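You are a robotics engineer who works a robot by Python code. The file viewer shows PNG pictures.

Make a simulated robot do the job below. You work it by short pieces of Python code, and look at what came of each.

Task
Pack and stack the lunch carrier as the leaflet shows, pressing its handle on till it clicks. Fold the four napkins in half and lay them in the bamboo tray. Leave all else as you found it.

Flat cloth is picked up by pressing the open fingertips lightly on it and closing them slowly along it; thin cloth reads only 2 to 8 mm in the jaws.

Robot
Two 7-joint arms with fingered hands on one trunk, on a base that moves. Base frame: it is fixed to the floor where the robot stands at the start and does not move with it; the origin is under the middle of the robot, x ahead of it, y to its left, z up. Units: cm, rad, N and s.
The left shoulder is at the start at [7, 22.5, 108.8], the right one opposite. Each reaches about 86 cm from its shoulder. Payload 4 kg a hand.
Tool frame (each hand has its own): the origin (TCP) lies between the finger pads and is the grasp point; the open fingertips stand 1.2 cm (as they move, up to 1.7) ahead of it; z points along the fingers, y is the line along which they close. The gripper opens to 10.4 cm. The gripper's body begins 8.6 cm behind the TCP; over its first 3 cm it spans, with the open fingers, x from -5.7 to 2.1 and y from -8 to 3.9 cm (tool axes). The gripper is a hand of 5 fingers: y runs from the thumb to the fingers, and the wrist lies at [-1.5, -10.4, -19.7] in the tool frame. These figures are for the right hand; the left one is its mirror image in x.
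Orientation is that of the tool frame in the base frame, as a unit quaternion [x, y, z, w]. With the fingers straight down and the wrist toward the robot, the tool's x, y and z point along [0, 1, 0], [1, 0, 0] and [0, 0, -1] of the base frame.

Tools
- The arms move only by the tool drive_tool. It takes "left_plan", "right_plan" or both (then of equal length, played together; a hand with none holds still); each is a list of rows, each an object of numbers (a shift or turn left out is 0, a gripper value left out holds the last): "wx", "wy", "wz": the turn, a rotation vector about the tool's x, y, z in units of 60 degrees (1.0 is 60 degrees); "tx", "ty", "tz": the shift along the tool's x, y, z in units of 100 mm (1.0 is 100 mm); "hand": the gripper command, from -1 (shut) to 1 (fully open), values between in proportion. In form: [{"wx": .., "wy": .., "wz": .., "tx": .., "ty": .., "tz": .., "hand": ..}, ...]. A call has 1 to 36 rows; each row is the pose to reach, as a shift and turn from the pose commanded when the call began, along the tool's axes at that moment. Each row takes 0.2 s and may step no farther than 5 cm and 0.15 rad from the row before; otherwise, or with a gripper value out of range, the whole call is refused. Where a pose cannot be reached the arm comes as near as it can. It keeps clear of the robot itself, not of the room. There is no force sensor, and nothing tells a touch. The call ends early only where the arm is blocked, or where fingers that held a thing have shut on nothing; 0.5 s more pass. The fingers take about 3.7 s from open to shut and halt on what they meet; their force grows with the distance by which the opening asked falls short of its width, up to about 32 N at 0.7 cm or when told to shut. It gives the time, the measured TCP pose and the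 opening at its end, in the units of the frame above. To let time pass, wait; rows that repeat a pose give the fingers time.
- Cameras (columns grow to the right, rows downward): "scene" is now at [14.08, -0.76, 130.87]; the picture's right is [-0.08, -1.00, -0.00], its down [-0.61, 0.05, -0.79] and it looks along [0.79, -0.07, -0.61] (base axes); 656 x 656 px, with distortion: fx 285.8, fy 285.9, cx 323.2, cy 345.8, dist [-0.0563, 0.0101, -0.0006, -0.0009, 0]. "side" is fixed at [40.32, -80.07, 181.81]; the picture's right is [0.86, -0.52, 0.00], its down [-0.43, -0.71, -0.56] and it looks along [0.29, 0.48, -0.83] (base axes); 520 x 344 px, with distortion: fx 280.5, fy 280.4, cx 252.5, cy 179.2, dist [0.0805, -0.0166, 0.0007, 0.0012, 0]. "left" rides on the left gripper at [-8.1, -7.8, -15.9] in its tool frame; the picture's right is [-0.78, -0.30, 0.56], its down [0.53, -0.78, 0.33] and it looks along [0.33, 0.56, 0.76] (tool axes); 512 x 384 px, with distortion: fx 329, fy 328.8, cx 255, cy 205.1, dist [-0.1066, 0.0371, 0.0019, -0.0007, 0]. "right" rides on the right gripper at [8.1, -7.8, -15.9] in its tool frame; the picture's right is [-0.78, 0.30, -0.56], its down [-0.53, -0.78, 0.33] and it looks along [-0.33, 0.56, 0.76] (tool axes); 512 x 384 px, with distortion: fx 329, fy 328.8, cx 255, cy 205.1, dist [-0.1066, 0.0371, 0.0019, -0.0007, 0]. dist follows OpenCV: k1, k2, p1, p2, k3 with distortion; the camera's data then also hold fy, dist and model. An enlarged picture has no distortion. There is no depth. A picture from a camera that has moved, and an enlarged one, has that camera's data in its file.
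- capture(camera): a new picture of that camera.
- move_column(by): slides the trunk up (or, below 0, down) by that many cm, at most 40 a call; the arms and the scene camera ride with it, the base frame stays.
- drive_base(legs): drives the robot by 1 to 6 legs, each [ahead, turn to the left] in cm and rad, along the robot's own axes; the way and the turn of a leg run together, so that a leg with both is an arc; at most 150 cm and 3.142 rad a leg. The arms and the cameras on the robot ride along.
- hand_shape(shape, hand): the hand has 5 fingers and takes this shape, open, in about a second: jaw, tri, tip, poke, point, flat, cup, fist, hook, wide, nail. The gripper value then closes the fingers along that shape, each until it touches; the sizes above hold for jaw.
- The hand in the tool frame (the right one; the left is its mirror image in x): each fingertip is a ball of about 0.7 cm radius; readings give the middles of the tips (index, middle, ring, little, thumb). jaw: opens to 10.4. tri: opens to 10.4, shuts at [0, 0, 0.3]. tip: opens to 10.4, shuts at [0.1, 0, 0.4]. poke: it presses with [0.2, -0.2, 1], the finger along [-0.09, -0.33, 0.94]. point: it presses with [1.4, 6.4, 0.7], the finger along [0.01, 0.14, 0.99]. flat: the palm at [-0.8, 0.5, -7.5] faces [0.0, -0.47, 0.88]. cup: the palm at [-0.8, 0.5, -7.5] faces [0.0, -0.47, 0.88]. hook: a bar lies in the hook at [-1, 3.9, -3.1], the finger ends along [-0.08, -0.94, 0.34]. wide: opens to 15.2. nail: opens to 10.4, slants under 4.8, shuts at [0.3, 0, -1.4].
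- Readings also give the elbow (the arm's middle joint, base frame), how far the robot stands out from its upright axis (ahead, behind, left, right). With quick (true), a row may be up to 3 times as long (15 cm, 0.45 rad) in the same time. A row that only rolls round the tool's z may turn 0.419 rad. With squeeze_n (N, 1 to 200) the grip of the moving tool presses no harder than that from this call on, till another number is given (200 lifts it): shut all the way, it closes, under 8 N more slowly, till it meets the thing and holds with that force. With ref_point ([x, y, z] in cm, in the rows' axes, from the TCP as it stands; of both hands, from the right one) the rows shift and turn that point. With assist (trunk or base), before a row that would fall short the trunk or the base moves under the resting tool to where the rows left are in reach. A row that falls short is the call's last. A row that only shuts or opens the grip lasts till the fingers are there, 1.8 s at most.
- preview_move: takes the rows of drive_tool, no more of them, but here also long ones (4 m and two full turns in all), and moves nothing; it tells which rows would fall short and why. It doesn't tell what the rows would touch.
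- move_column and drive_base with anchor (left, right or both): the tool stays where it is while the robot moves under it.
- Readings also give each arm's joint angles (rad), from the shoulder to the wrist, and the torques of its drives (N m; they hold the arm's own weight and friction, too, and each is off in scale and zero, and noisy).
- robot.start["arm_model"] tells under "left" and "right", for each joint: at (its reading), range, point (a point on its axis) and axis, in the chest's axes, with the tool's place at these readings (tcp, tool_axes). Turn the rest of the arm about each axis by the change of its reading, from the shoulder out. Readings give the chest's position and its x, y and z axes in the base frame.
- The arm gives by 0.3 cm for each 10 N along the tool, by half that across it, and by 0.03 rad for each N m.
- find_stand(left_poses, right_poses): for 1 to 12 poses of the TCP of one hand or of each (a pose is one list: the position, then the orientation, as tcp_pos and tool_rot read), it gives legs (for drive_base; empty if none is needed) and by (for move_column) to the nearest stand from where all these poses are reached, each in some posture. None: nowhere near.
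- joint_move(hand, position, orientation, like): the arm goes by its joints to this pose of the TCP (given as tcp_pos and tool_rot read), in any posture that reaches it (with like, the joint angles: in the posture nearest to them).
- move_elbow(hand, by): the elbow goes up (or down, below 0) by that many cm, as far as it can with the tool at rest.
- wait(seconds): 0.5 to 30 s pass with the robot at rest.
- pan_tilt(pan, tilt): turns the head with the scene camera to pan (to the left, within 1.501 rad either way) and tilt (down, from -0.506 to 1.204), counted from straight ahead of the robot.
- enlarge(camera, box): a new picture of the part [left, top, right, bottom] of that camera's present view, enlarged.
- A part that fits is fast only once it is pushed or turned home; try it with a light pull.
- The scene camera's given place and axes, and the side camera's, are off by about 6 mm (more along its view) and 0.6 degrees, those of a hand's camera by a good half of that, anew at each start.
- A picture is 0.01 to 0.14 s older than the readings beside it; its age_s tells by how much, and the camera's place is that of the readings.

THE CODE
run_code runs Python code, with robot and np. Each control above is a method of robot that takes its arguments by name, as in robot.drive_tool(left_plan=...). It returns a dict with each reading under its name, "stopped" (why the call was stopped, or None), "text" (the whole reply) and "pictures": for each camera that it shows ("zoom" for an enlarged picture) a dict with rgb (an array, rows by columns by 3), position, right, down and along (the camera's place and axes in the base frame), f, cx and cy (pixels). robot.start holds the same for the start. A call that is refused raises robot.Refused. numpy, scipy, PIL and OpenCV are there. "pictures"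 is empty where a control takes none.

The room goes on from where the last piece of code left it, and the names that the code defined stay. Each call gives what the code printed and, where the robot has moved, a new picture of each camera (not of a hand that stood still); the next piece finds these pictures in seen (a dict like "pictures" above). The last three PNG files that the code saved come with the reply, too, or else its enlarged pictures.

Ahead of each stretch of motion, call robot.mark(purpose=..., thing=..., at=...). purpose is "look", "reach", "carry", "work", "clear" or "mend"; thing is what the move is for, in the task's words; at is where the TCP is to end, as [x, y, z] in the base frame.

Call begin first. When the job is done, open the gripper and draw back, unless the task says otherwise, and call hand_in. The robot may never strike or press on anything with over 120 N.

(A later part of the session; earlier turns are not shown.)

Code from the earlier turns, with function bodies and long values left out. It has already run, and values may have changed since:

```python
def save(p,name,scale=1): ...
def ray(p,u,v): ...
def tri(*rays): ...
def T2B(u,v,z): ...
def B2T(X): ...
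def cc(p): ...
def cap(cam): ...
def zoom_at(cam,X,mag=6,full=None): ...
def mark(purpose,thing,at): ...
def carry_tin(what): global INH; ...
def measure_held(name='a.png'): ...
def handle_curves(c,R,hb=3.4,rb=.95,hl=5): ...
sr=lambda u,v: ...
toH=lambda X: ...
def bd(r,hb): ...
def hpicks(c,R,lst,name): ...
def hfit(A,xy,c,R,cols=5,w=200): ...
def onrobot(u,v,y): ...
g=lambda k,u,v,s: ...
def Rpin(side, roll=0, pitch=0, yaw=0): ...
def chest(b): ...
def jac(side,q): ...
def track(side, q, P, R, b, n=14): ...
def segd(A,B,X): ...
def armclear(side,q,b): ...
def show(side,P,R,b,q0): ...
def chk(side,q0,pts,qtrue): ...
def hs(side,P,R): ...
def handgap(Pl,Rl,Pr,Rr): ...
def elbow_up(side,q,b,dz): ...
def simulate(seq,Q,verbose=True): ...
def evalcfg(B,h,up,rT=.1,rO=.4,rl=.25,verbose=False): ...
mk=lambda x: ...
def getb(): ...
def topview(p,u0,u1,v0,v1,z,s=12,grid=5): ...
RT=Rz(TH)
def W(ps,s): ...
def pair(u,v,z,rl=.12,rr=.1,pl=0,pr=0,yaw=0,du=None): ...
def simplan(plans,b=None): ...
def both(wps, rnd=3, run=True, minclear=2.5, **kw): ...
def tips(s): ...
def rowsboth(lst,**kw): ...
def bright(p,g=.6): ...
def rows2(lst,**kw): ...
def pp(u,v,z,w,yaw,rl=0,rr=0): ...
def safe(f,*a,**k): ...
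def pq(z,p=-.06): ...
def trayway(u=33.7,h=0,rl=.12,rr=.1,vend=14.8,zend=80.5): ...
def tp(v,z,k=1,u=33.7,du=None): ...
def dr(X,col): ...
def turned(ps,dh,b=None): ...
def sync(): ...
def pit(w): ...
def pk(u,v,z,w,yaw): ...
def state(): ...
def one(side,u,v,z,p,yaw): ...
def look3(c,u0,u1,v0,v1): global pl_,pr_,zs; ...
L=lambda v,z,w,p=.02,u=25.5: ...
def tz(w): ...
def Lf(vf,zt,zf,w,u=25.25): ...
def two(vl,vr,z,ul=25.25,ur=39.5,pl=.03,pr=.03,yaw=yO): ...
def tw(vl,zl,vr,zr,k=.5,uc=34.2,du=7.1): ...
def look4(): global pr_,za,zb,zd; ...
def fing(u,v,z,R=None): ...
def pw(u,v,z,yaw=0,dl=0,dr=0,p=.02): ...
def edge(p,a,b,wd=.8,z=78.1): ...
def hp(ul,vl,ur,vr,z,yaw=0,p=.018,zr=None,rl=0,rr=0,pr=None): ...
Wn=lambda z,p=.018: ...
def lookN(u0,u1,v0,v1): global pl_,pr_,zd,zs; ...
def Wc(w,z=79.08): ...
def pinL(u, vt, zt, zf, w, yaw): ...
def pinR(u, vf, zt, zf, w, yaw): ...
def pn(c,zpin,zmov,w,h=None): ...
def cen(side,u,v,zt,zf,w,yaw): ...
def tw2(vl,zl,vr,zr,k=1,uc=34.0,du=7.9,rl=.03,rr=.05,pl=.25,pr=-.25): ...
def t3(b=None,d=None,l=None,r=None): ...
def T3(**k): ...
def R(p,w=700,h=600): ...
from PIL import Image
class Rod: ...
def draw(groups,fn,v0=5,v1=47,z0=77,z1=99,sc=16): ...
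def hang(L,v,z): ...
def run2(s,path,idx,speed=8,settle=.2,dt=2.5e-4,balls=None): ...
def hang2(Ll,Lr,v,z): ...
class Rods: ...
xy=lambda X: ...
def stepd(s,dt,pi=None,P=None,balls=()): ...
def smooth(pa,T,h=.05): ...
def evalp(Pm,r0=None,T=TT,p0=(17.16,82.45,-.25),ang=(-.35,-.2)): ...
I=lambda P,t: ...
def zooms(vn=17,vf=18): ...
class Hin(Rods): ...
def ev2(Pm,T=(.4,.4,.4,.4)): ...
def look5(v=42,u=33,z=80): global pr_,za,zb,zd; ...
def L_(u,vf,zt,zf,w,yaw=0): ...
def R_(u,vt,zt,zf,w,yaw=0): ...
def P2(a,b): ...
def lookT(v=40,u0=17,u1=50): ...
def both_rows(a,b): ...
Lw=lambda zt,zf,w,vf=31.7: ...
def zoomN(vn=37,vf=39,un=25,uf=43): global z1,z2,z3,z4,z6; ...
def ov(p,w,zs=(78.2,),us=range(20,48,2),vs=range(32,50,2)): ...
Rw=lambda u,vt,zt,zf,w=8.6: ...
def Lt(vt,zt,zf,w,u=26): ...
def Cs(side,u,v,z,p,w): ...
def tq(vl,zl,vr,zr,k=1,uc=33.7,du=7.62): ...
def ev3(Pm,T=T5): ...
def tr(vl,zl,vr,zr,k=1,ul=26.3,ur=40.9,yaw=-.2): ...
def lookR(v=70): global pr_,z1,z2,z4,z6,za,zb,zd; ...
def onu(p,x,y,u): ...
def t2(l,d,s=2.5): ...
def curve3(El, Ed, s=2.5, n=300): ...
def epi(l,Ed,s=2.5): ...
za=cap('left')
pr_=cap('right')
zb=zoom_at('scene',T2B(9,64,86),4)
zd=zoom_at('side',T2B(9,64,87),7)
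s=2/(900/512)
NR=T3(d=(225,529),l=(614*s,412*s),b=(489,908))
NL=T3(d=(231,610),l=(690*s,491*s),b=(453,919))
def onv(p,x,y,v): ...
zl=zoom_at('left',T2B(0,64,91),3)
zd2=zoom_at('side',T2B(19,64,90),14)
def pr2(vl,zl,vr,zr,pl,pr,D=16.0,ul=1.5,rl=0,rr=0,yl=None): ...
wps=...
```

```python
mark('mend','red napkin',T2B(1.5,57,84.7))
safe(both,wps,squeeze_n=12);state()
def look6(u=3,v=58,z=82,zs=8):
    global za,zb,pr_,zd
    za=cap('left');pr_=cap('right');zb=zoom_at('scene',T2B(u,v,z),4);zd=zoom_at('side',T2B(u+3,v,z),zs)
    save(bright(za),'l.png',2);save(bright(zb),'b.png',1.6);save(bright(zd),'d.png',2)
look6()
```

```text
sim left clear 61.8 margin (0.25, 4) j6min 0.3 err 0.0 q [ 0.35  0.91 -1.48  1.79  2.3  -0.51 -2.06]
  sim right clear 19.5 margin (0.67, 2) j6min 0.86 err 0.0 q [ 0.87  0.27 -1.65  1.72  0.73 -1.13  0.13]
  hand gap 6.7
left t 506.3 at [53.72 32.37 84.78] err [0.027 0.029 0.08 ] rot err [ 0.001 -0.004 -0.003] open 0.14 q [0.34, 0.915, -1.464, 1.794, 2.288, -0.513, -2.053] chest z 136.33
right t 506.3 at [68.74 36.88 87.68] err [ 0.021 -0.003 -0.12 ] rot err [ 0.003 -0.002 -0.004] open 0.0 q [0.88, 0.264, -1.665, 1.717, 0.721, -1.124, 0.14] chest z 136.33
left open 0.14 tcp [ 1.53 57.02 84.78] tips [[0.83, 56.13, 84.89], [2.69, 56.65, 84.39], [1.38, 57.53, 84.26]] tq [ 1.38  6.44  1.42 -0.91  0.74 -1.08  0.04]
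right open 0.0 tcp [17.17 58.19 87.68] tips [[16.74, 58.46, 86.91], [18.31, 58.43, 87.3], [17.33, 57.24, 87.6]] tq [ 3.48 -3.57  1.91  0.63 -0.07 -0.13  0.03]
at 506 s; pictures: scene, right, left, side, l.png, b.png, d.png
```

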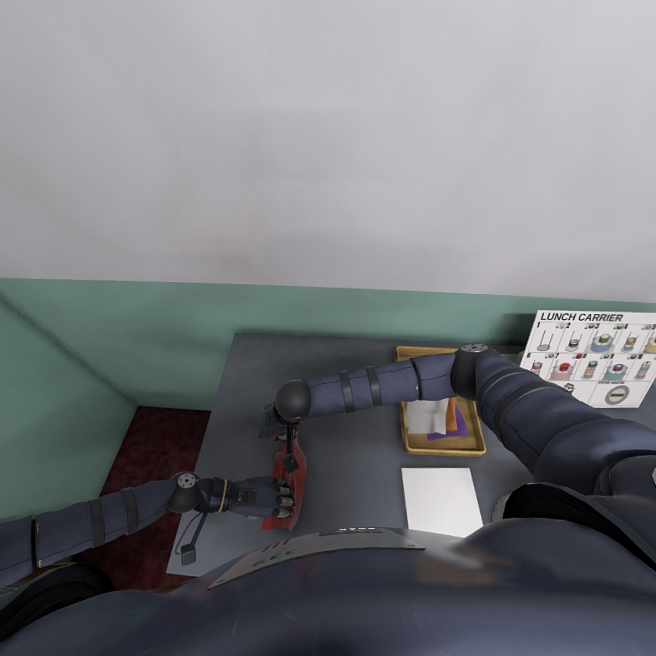

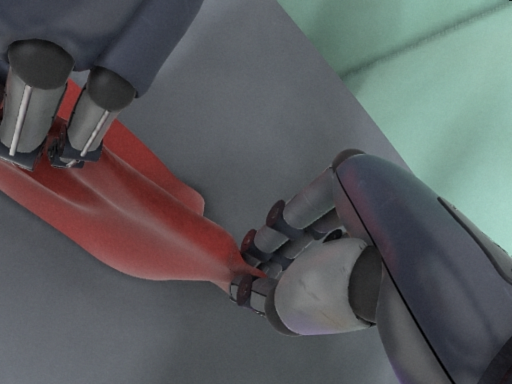

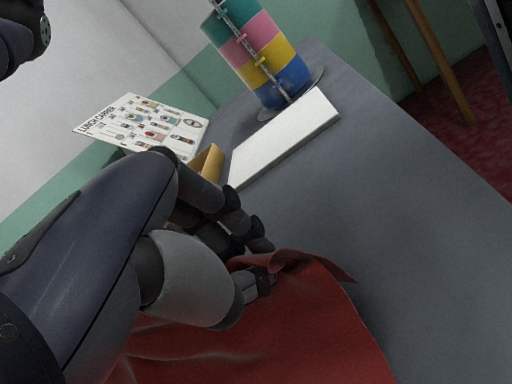

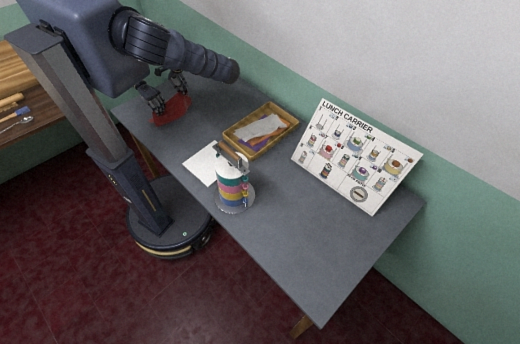

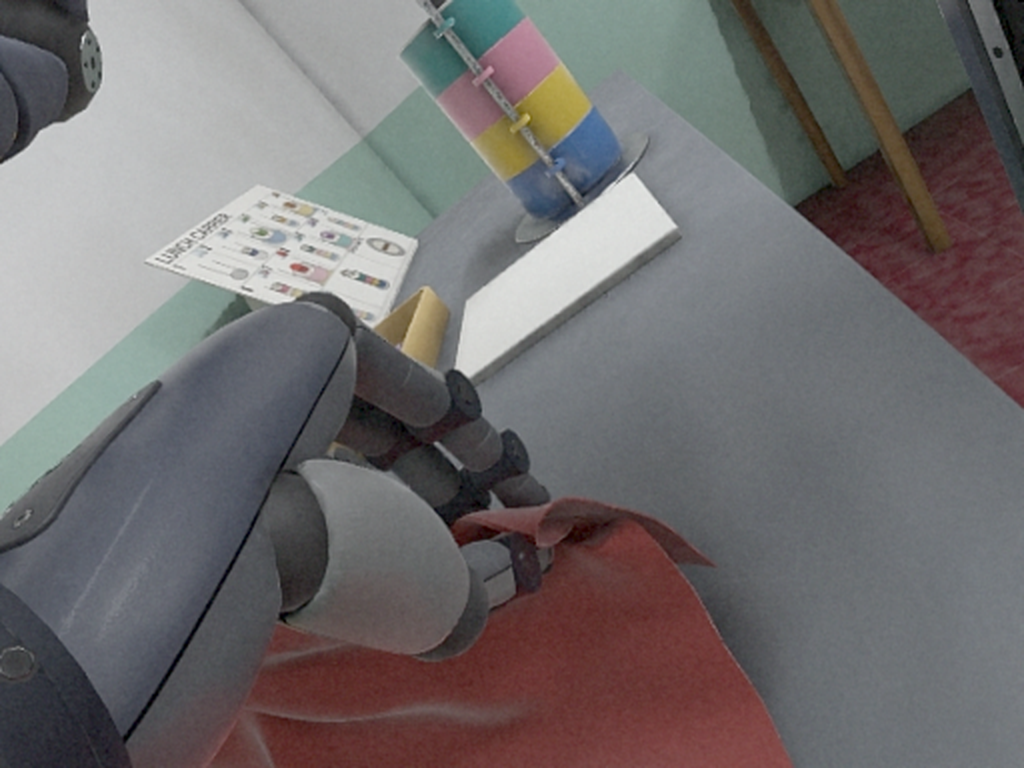

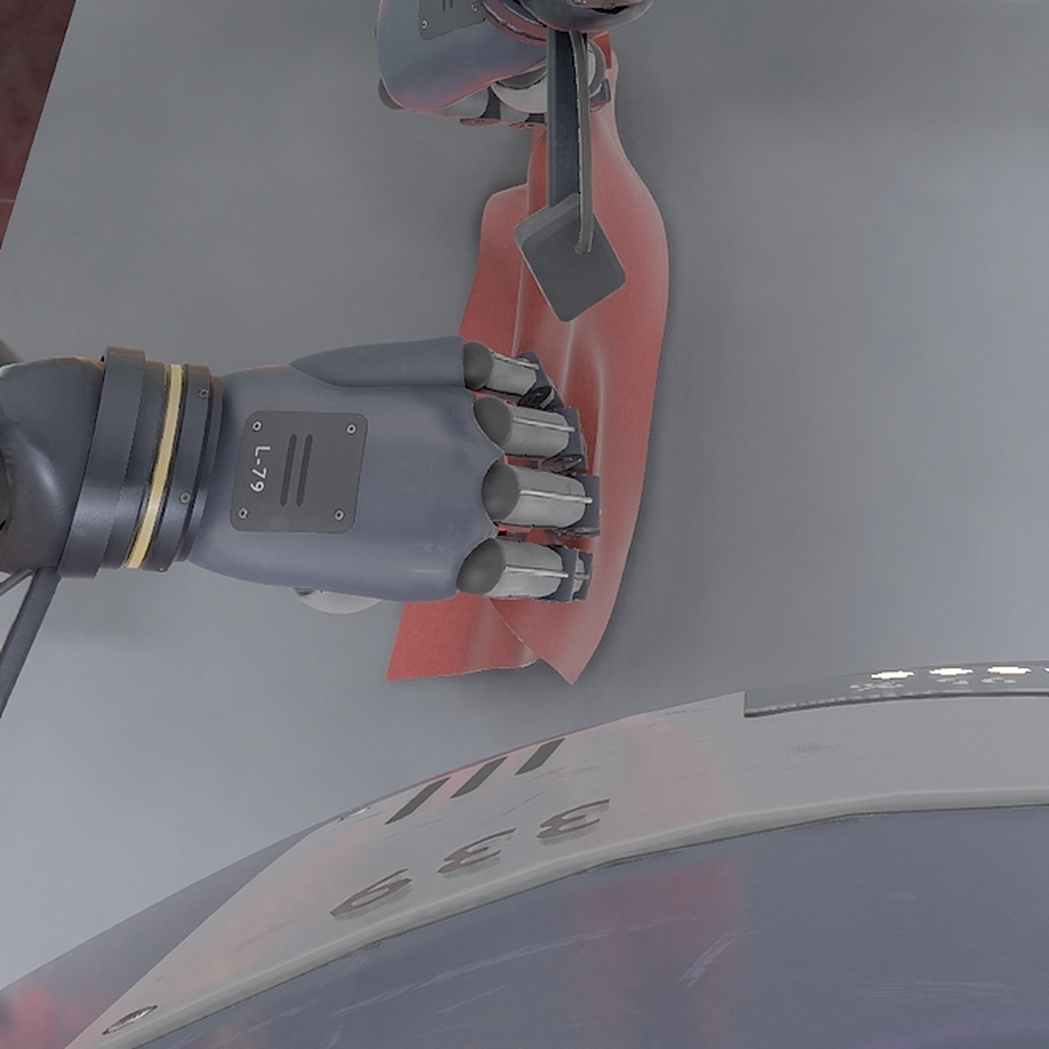

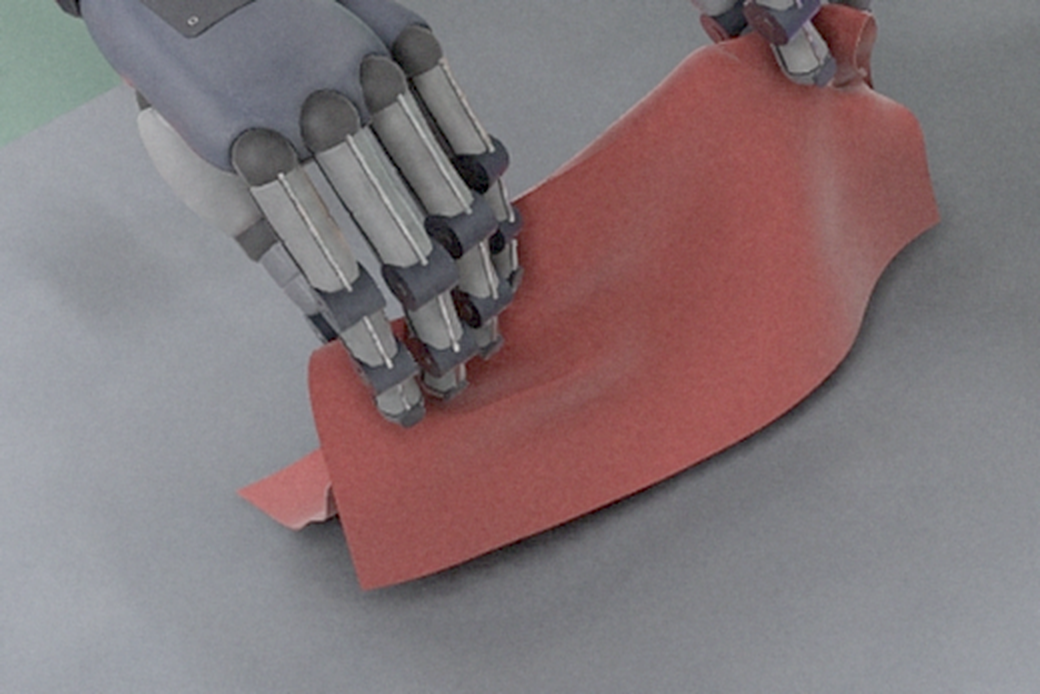

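```python
print('NR',T3(d=(363,589),l=(716,567),b=(573,685)))
print('NL',T3(d=(237,491),b=(386,680)))
def epi2(pa,a,pb,Eb,sa,sb):
    E=np.array(Eb,float);t=np.r_[0,np.cumsum(np.linalg.norm(np.diff(E,axis=0),axis=1))];q=np.linspace(0,t[-1],150)
    ra=ray(cc(pa),a[0]/sa,a[1]/sa);c=[tri(ra,ray(cc(pb),x/sb,y/sb)) for x,y in zip(np.interp(q,t,E[:,0]),np.interp(q,t,E[:,1]))]
    X,e=min(c,key=lambda r:r[1][0]);return B2T(X).round(1),e
Eb=[(573,685),(605,630),(630,540),(648,450),(662,340),(668,250),(660,205),(630,160),(615,120)]
for a in [(430,570),(550,527),(670,478),(780,420),(840,365),(880,275),(940,220)]: print(a,epi2(zd,a,zb,Eb,2,1.6))
```

```text
NR (array([-2.29, 56.2 , 78.9 ]), [0.02, 0.06, 0.05])
NL (array([-2.62, 63.44, 78.11]), [0.05, 0.05])
(430, 570) (array([-0.5, 55.2, 79.2]), [0.01, 0.01])
(550, 527) (array([ 3.4, 54.5, 78.9]), [0.02, 0.02])
(670, 478) (array([ 7.5, 54.1, 78.4]), [0.02, 0.02])
(780, 420) (array([11.7, 54.1, 78.2]), [0.02, 0.02])
(840, 365) (array([14.4, 54.4, 78.6]), [0.03, 0.03])
(880, 275) (array([17.5, 56.4, 79.2]), [0.02, 0.02])
(940, 220) (array([19.5, 56.8, 79.6]), [0.81, 0.81])
at 506 s; pictures: none, as the robot has not moved
```

```python
import time
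from PIL import ImageDraw
X0,idx=hang2(12.3,6.6,64,92.2);X0=np.array([a+1j*b for a,b in X0])
cs=[1.8,2.5,1.8,2.5];mus=[.5,.5,1.,1.]
t0=time.time()
S=Hin(np.tile(X0,(4,1)),np.array(cs),np.array(mus),([0,200],[78,78])).setup(3,np.array(cs))
o=S.run([(64,92.2,0),(63.3,89,-.05),(60.5,86.5,-.25),(57.2,84.5,-.5)],idx,[.3,.5,.5],settle=.3)
PA=[[(57.2,84.5,-.5),(57.3,83.5,-.5),(58.8,82.7,-.35),(60.3,81.5,-.2),(61.2,80.2,-.05),(61.4,79.1,0),(57.4,79.1,0)],
    [(57.2,84.5,-.5),(57.3,83.5,-.5),(58.8,82.7,-.3),(59.2,81.5,-.15),(58.8,80.2,-.05),(58.0,79.1,0),(55.5,79.1,0)],
    [(57.2,84.5,-.5),(56.5,84.0,-.7),(56.8,83.0,-.7),(57.5,82,-.3),(57.5,80.5,-.05),(57.0,79.1,0),(54.5,79.1,0)]]
S2=S.copy(3);paths=np.repeat(np.array(PA),4,axis=0)
o2=S2.run(paths,idx,[.3,.4,.4,.4,.4,.6],settle=.2);print(time.time()-t0)
im=Image.new('RGB',(1600,750),'white');d=ImageDraw.Draw(im)
cols=['#ccc','#aaf','#8c8','#fa0','red','black']
for i in range(12):
    ox=(i%4)*400;oy=(i//4)*250
    for k,Xs in enumerate([np.tile(o[-1],(3,1))]+o2[1:]):
        d.line([(ox+(73-x.real)*15,oy+230-(x.imag-78)*15) for x in Xs[i]],fill=cols[k],width=2 if k>3 else 1)
    d.text((ox+5,oy+5),f'path{i//4} c{cs[i%4]} mu{mus[i%4]}',fill='black')
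im.save('s.png')
```

```text
2.57955002784729
at 506 s; pictures: s.png
```

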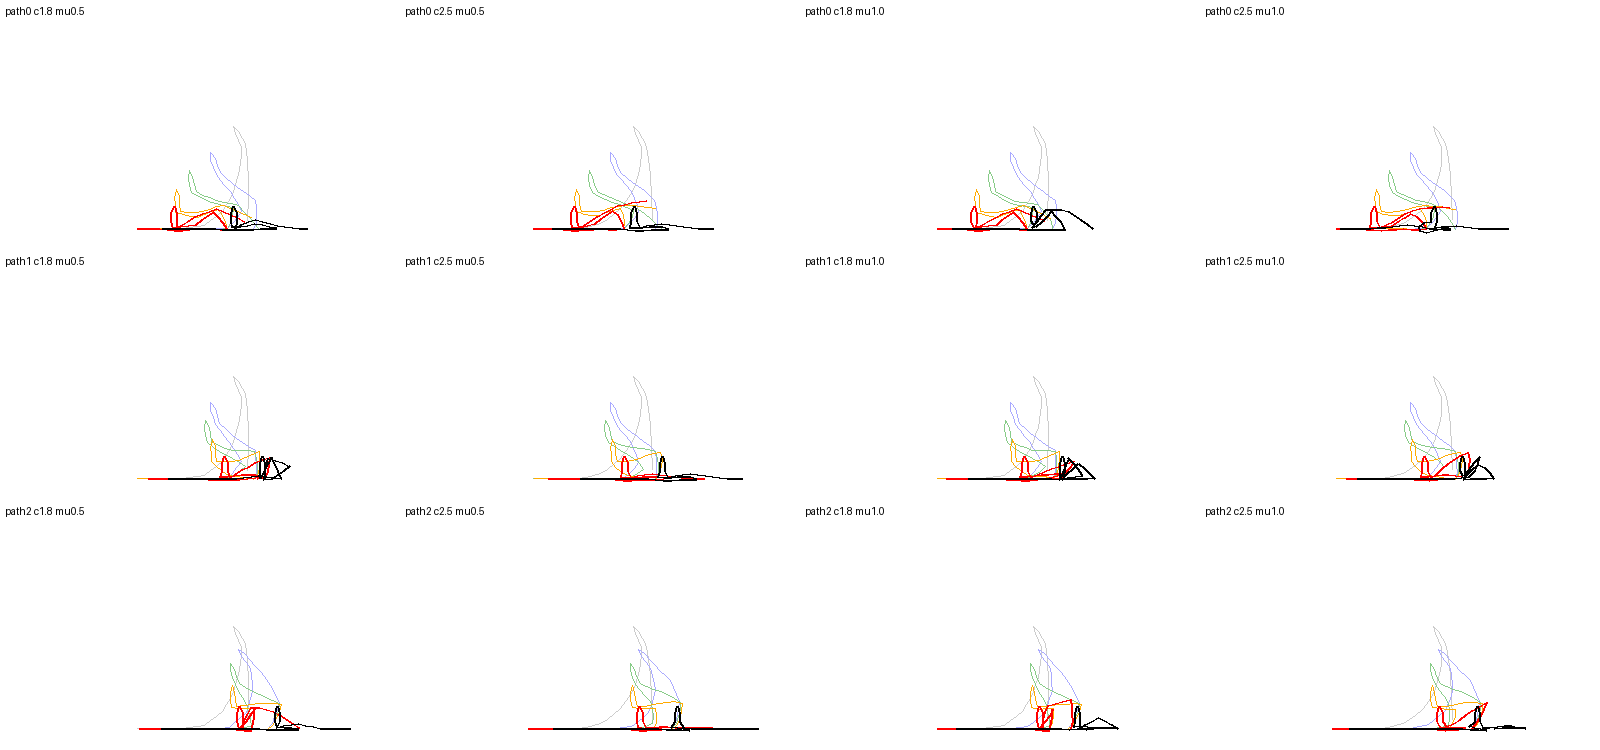

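```python
PA=[[(57.2,84.5,-.5),(57.3,83.5,-.5),(58.8,82.7,-.35),(60.3,81.5,-.2),(61.2,80.2,-.05),(60.5,79.3,0),(51,79.1,0)],
    [(57.2,84.5,-.5),(57.3,83.5,-.5),(58.8,82.7,-.3),(59.8,81.5,-.15),(59.3,80.2,-.05),(57.5,79.3,0),(51.5,79.1,0)],
    [(57.2,84.5,-.5),(55.5,84.2,-.5),(55.5,83.2,-.5),(57.5,82,-.3),(58.3,80.7,-.05),(56.5,79.4,0),(50,79.1,0)],
    [(57.2,84.5,-.5),(55.0,84.2,-.8),(54.3,82.6,-.8),(55.8,81.6,-.5),(56.2,80.3,-.2),(54.5,79.3,0),(50,79.1,0)]]
S2=S.copy(4);paths=np.repeat(np.array(PA),4,axis=0)
o2=S2.run(paths,idx,[.3,.4,.4,.4,.4,1.2],settle=.2)
im=Image.new('RGB',(1600,800),'white');d=ImageDraw.Draw(im)
for i in range(16):
    ox=(i%4)*400;oy=(i//4)*200
    for k,Xs in enumerate([np.tile(o[-1],(4,1))]+o2[1:]):
        d.line([(ox+(68-x.real)*15,oy+180-(x.imag-78)*15) for x in Xs[i]],fill=cols[k],width=2 if k>3 else 1)
    d.text((ox+5,oy+5),f'path{i//4} c{cs[i%4]} mu{mus[i%4]}',fill='black')
im.save('s.png')
```

```text
at 506 s; pictures: s.png
```

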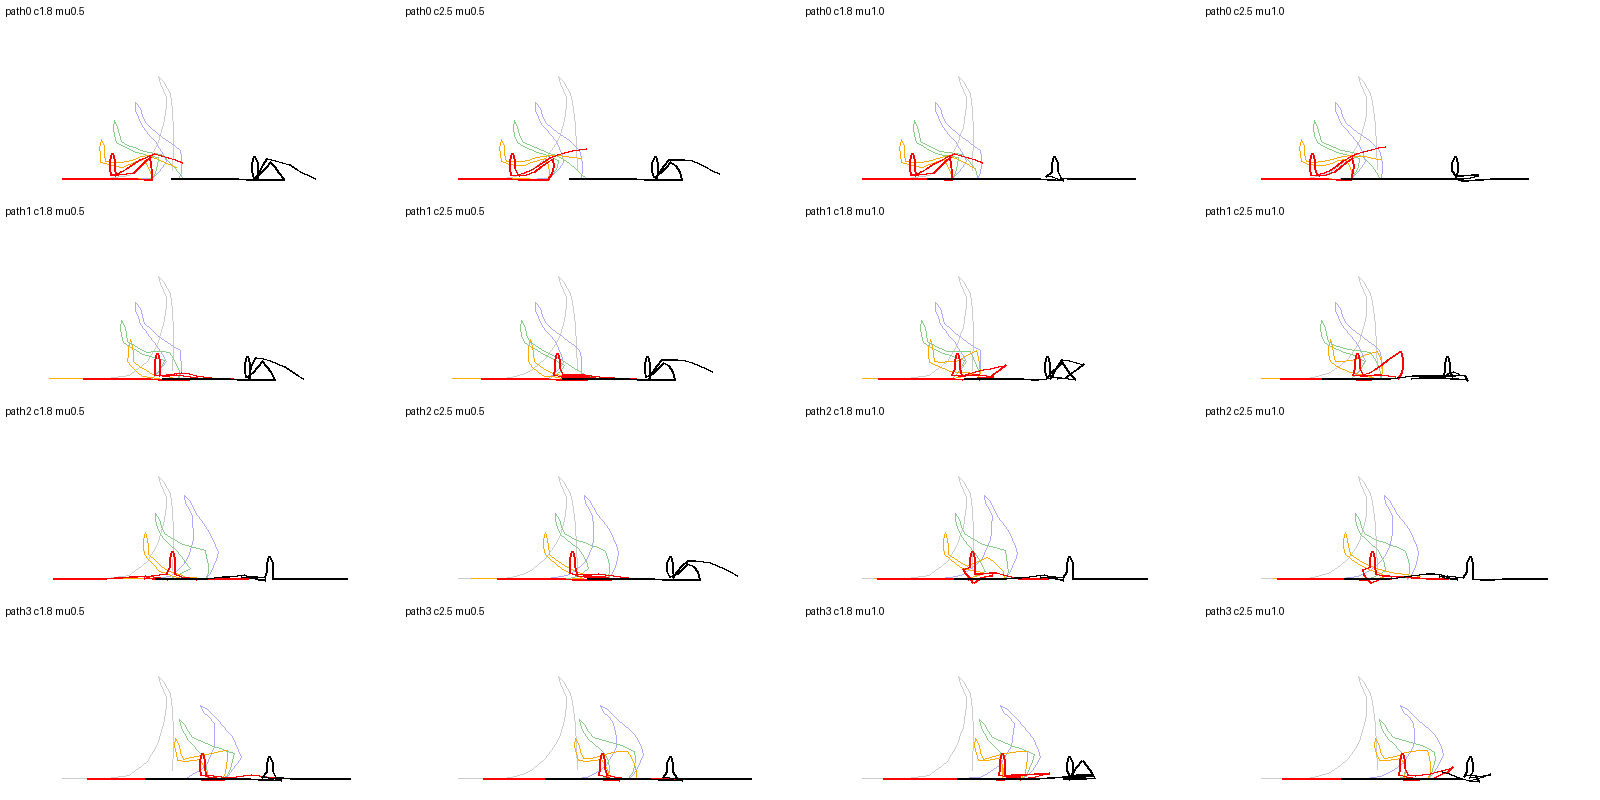

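```python
mark('mend','red napkin',T2B(1.5,57.7,81.8))
wps=[(pr2(55.6,84.5,57.2,88.1,.65,-.4,rr=.1),-1,.9),(pr2(55.4,83.2,57.0,87.6,.65,-.4,rr=.12),-1,.7),(pr2(57.6,81.9,57.8,87.0,.33,-.25,rr=.15),-1,.9)]
safe(both,wps,rnd=1.0,squeeze_n=12);state();look6(3,57,81)
```

```text
sim left clear 61.0 margin (0.4, 5) j6min 0.36 err 0.0 q [ 0.54  0.87 -1.71  1.8   2.04 -0.36 -1.76]
  sim right clear 19.2 margin (0.65, 2) j6min 1.06 err 0.0 q [ 0.83  0.32 -1.68  1.78  0.58 -1.06  0.21]
  hand gap 6.1
left t 510.6 at [53.6  32.92 81.94] err [ 0.036 -0.007  0.04 ] rot err [-0.004  0.    -0.002] open 0.14 q [0.553, 0.867, -1.735, 1.794, 2.07, -0.354, -1.784] chest z 136.32
right t 510.6 at [68.35 36.36 86.93] err [ 0.021 -0.027 -0.07 ] rot err [0.004 0.002 0.002] open 0.0 q [0.827, 0.321, -1.67, 1.78, 0.581, -1.056, 0.201] chest z 136.32
left open 0.14 tcp [ 1.53 57.59 81.94] tips [[0.8, 56.71, 81.91], [2.68, 57.24, 81.48], [1.4, 58.18, 81.51]] tq [ 2.22  5.47  0.99 -0.98  0.84 -0.96  0.02]
right open 0.0 tcp [16.68 57.77 86.93] tips [[16.29, 58.11, 86.17], [17.84, 58.01, 86.61], [16.82, 56.83, 86.78]] tq [ 2.32 -2.31  1.84  1.26 -0.26  0.07 -0.01]
at 511 s; pictures: scene, right, left, side, l.png, b.png, d.png
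```

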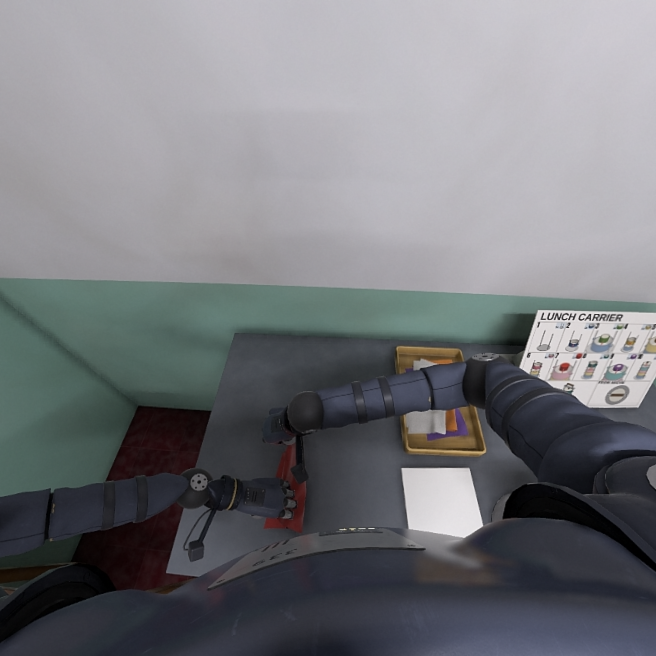

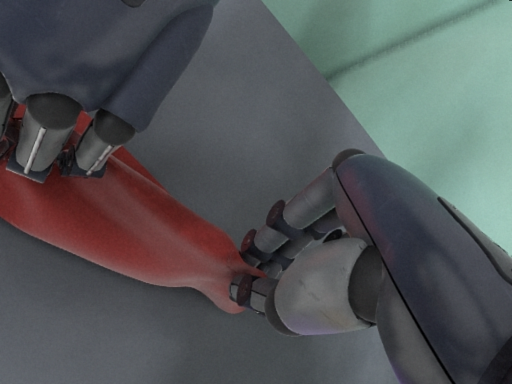

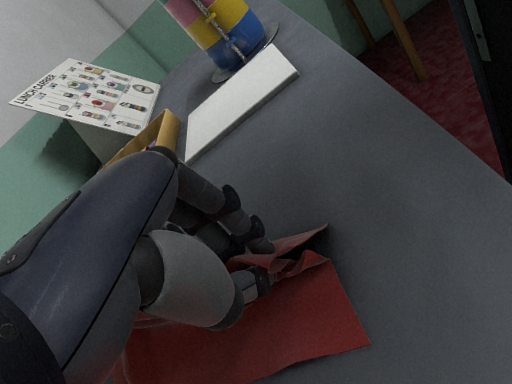

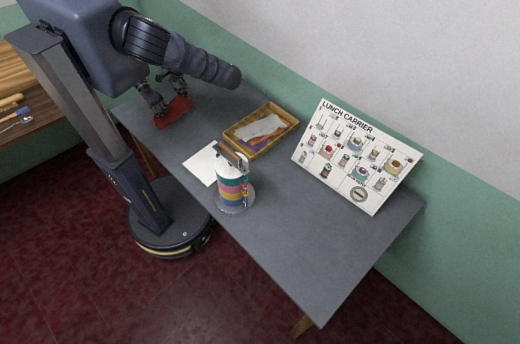

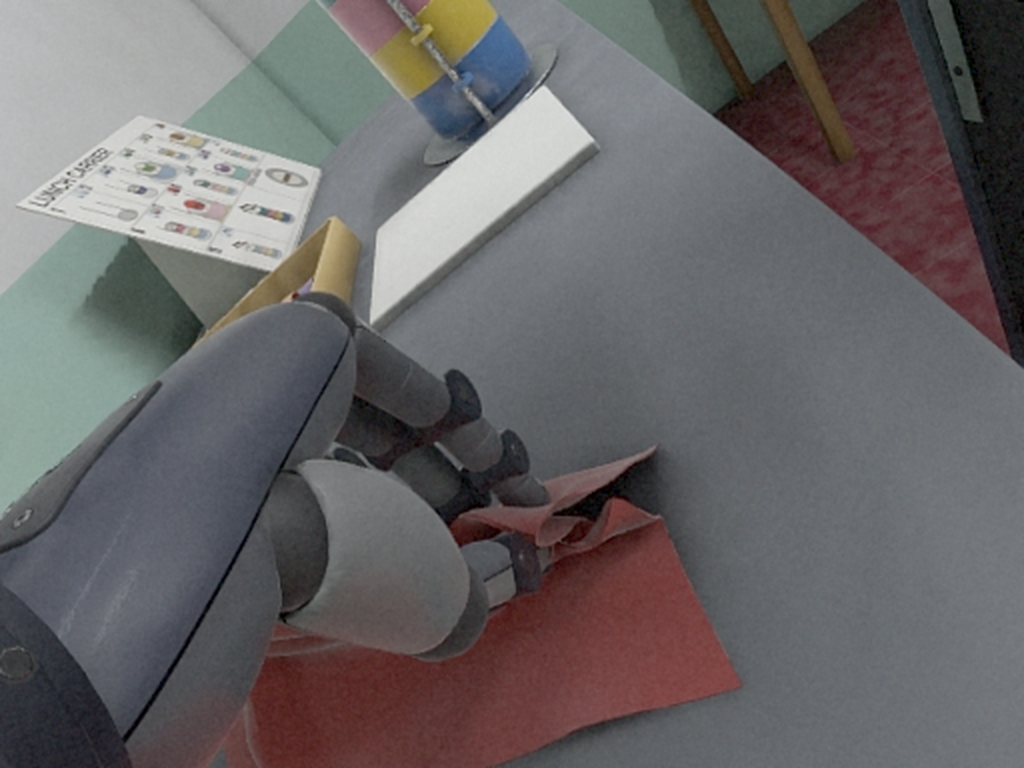

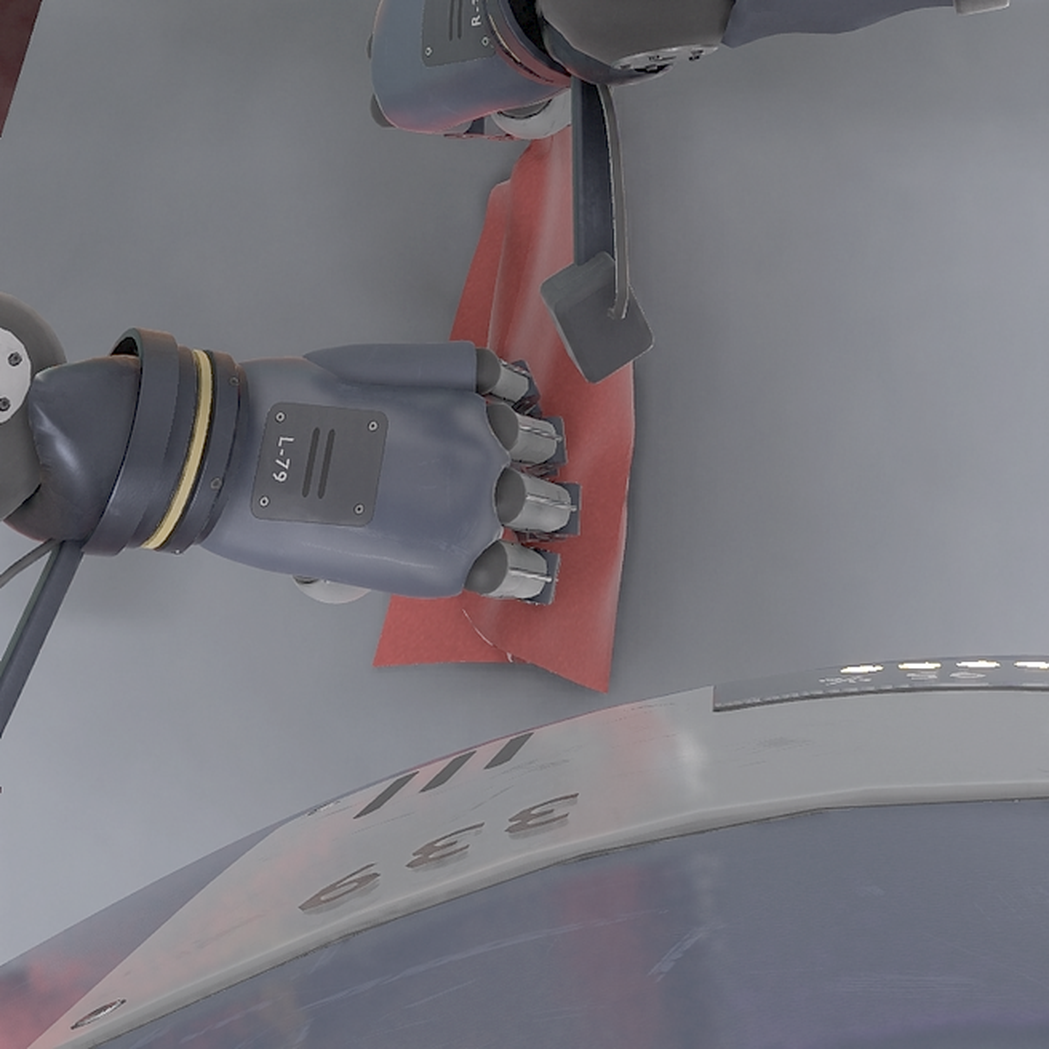

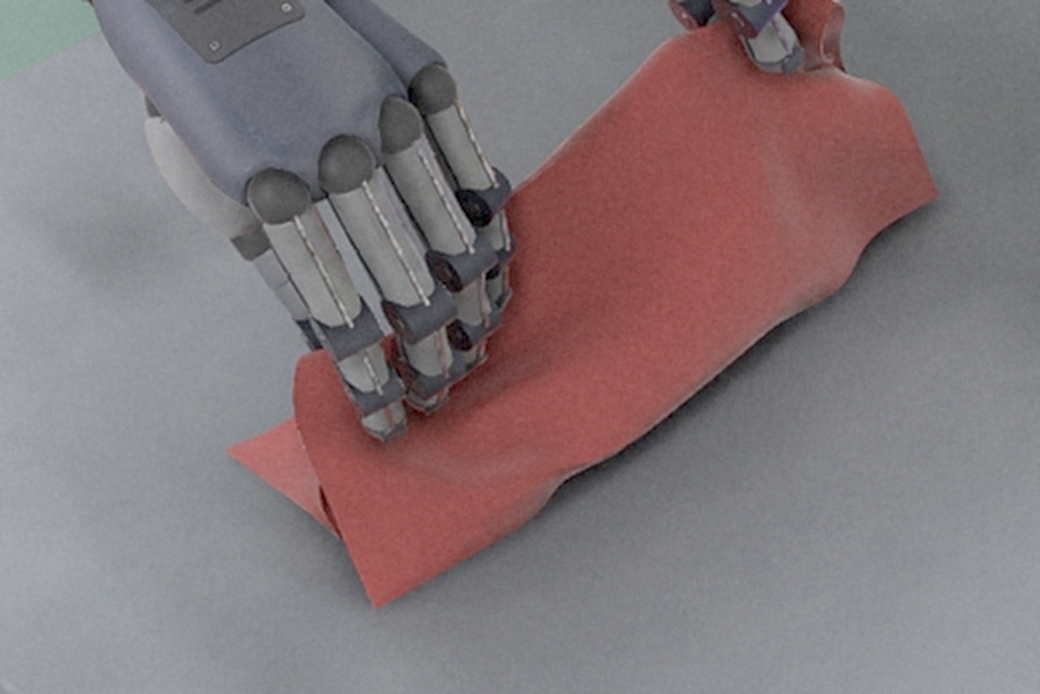

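```python
def runb(s,paths,T,settle=.2,dt=4e-4):
    paths=np.broadcast_to(np.array(paths,float),(len(s.X),)+np.shape(paths)[-2:]);pi=[i for i,o,l in idx];off=np.array([l-1j*o for i,o,l in idx])
    out=[];prev=None
    def go(p):
        nonlocal prev
        c=p[:,0]+1j*p[:,1];e=np.exp(1j*p[:,2]);Bs=[c+e*.92,c-e*.92]
        Vs=[np.zeros_like(c)]*2 if prev is None else [(a-b)/dt for a,b in zip(Bs,prev)];prev=Bs
        s.step(dt,pi,c[:,None]+e[:,None]*off,[(a,b,s.mu) for a,b in zip(Bs,Vs)])
    for k,Tk in enumerate(T):
        n=int(Tk/dt)
        for j in range(n): go(paths[:,k]+(paths[:,k+1]-paths[:,k])*(j+1)/n)
        out.append(s.X.copy())
    for j in range(int(settle/dt)): go(paths[:,-1])
    out[-1]=s.X.copy();return out
def show(Ls,n,v0=68):
    im=Image.new('RGB',(1600,150*(n//4)),'white');d=ImageDraw.Draw(im)
    for i in range(n):
        ox=(i%4)*400;oy=(i//4)*150
        for k,Xs in enumerate(Ls): d.line([(ox+(v0-x.real)*15,oy+135-(x.imag-78)*15) for x in Xs[i]],fill=cols[k-len(Ls)],width=2 if k>len(Ls)-3 else 1)
        d.text((ox+5,oy+5),f'path{i//4} c{cs[i%4]} mu{mus[i%4]}',fill='black')
    im.save('s.png')
cs=[2.0,2.8,2.0,2.8];mus=[.5,.5,.9,.9]
S=Hin(np.tile(X0,(4,1)),np.array(cs),np.array(mus),([0,200],[78,78])).setup(3,np.array(cs))
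o=runb(S,[(64,92.2,0),(63.3,89,-.05),(60.5,86.5,-.25),(57.2,84.5,-.5),(55.6,84.3,-.65),(55.4,83.0,-.65),(57.5,81.7,-.33)],[.3,.5,.5,.3,.3,.5],settle=.3)
s0=(57.5,81.7,-.33)
PA=[[s0,(58.0,81.3,.1),(58.2,80.5,.25),(57.5,79.6,.15),(55,79.1,0),(52,79.0,0)],
    [s0,(58.8,80.8,-.1),(59.2,79.7,0),(58,79.1,0),(55,79.0,0),(51,79.0,0)],
    [s0,(57.3,81.3,.2),(56.5,80.4,.3),(55.5,79.6,.15),(54,79.1,0),(52,79.0,0)],
    [s0,(57.2,80.8,-.3),(56.5,79.9,-.2),(55.5,79.3,-.1),(54,79.0,0),(52,79.0,0)],
    [s0,(59.5,81.2,.1),(60,80.2,.25),(59.5,79.3,.1),(56,79.0,0),(51,79.0,0)]]
S2=S.copy(5);o2=runb(S2,np.repeat(np.array(PA),4,axis=0),[.4,.4,.4,.5,.7])
show([np.tile(o[-1],(5,1))]+o2,20)
```

```text
at 511 s; pictures: s.png
```

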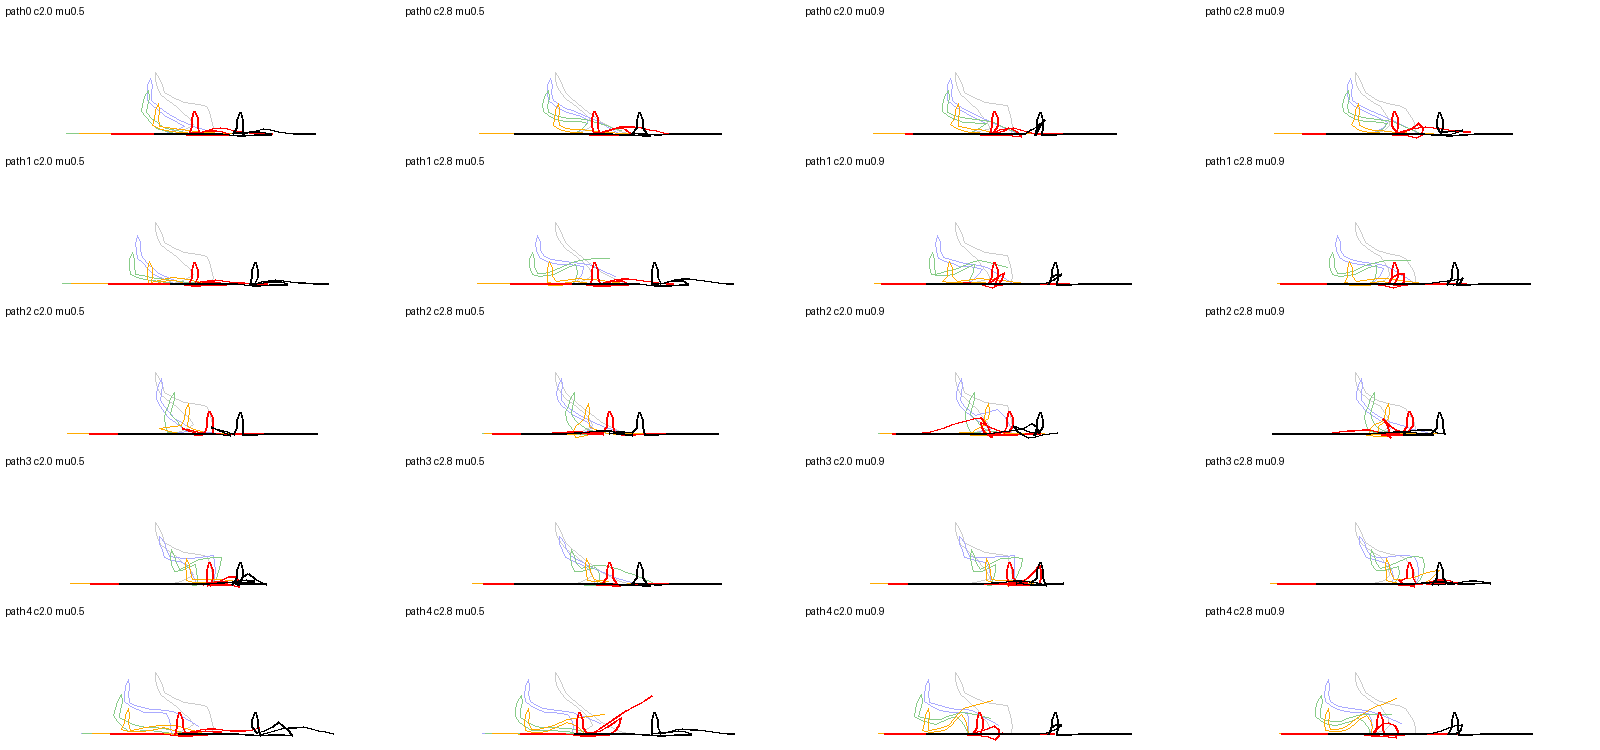

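```python
mark('mend','red napkin',T2B(1.5,53,79.7))
wps=[(pr2(58.1,81.4,58.2,86.7,-.03,-.12,rr=.17),-1,1.0),(pr2(58.4,80.6,58.4,86.2,-.18,-.05,rr=.18),-1,.7),(pr2(57.7,79.9,58.0,85.8,-.1,-.05,rr=.2),-1,.6),(pr2(55.3,79.7,56.6,85.8,0,-.05,rr=.2),-1,.8),(pr2(53.0,79.7,55.2,85.8,0.02,-.05,rr=.2),-1,.8)]
safe(both,wps,rnd=1.0,squeeze_n=12);state();look6(3,55,80)
```

```text
sim left clear 50.9 margin (0.0, 3) j6min 0.11 err 4.79 q [ 1.09  0.35 -2.51  1.88  2.84  0.39 -1.95]
  sim right clear 15.3 margin (0.64, 4) j6min 0.77 err 0.0 q [ 0.76  0.51 -1.7   1.87  0.42 -0.77  0.16]
  hand gap 4.9
left t 517.3 at [54.58 28.42 79.78] err [ 0.026 -0.015  0.08 ] rot err [ 0.001  0.003 -0.003] open 0.14 q [0.513, 0.67, -1.731, 1.885, 0.649, -0.543, -0.309] chest z 136.28
right t 517.3 at [68.35 33.7  85.68] err [-0.015 -0.033 -0.12 ] rot err [ 0.001 -0.003 -0.003] open 0.0 q [0.747, 0.511, -1.689, 1.874, 0.41, -0.768, 0.155] chest z 136.28
left open 0.14 tcp [ 1.52 52.98 79.78] tips [[0.89, 52.25, 79.48], [2.64, 52.92, 79.35], [1.33, 53.66, 79.56]] tq [ 1.79  3.49  1.59 -0.34  0.31  0.11  0.07]
right open 0.0 tcp [16.11 55.17 85.68] tips [[15.71, 55.63, 84.98], [17.25, 55.56, 85.48], [16.34, 54.29, 85.36]] tq [ 1.95 -0.53  1.16  1.47 -0.13  0.27 -0.01]
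at 517 s; pictures: scene, right, left, side, l.png, b.png, d.png
```

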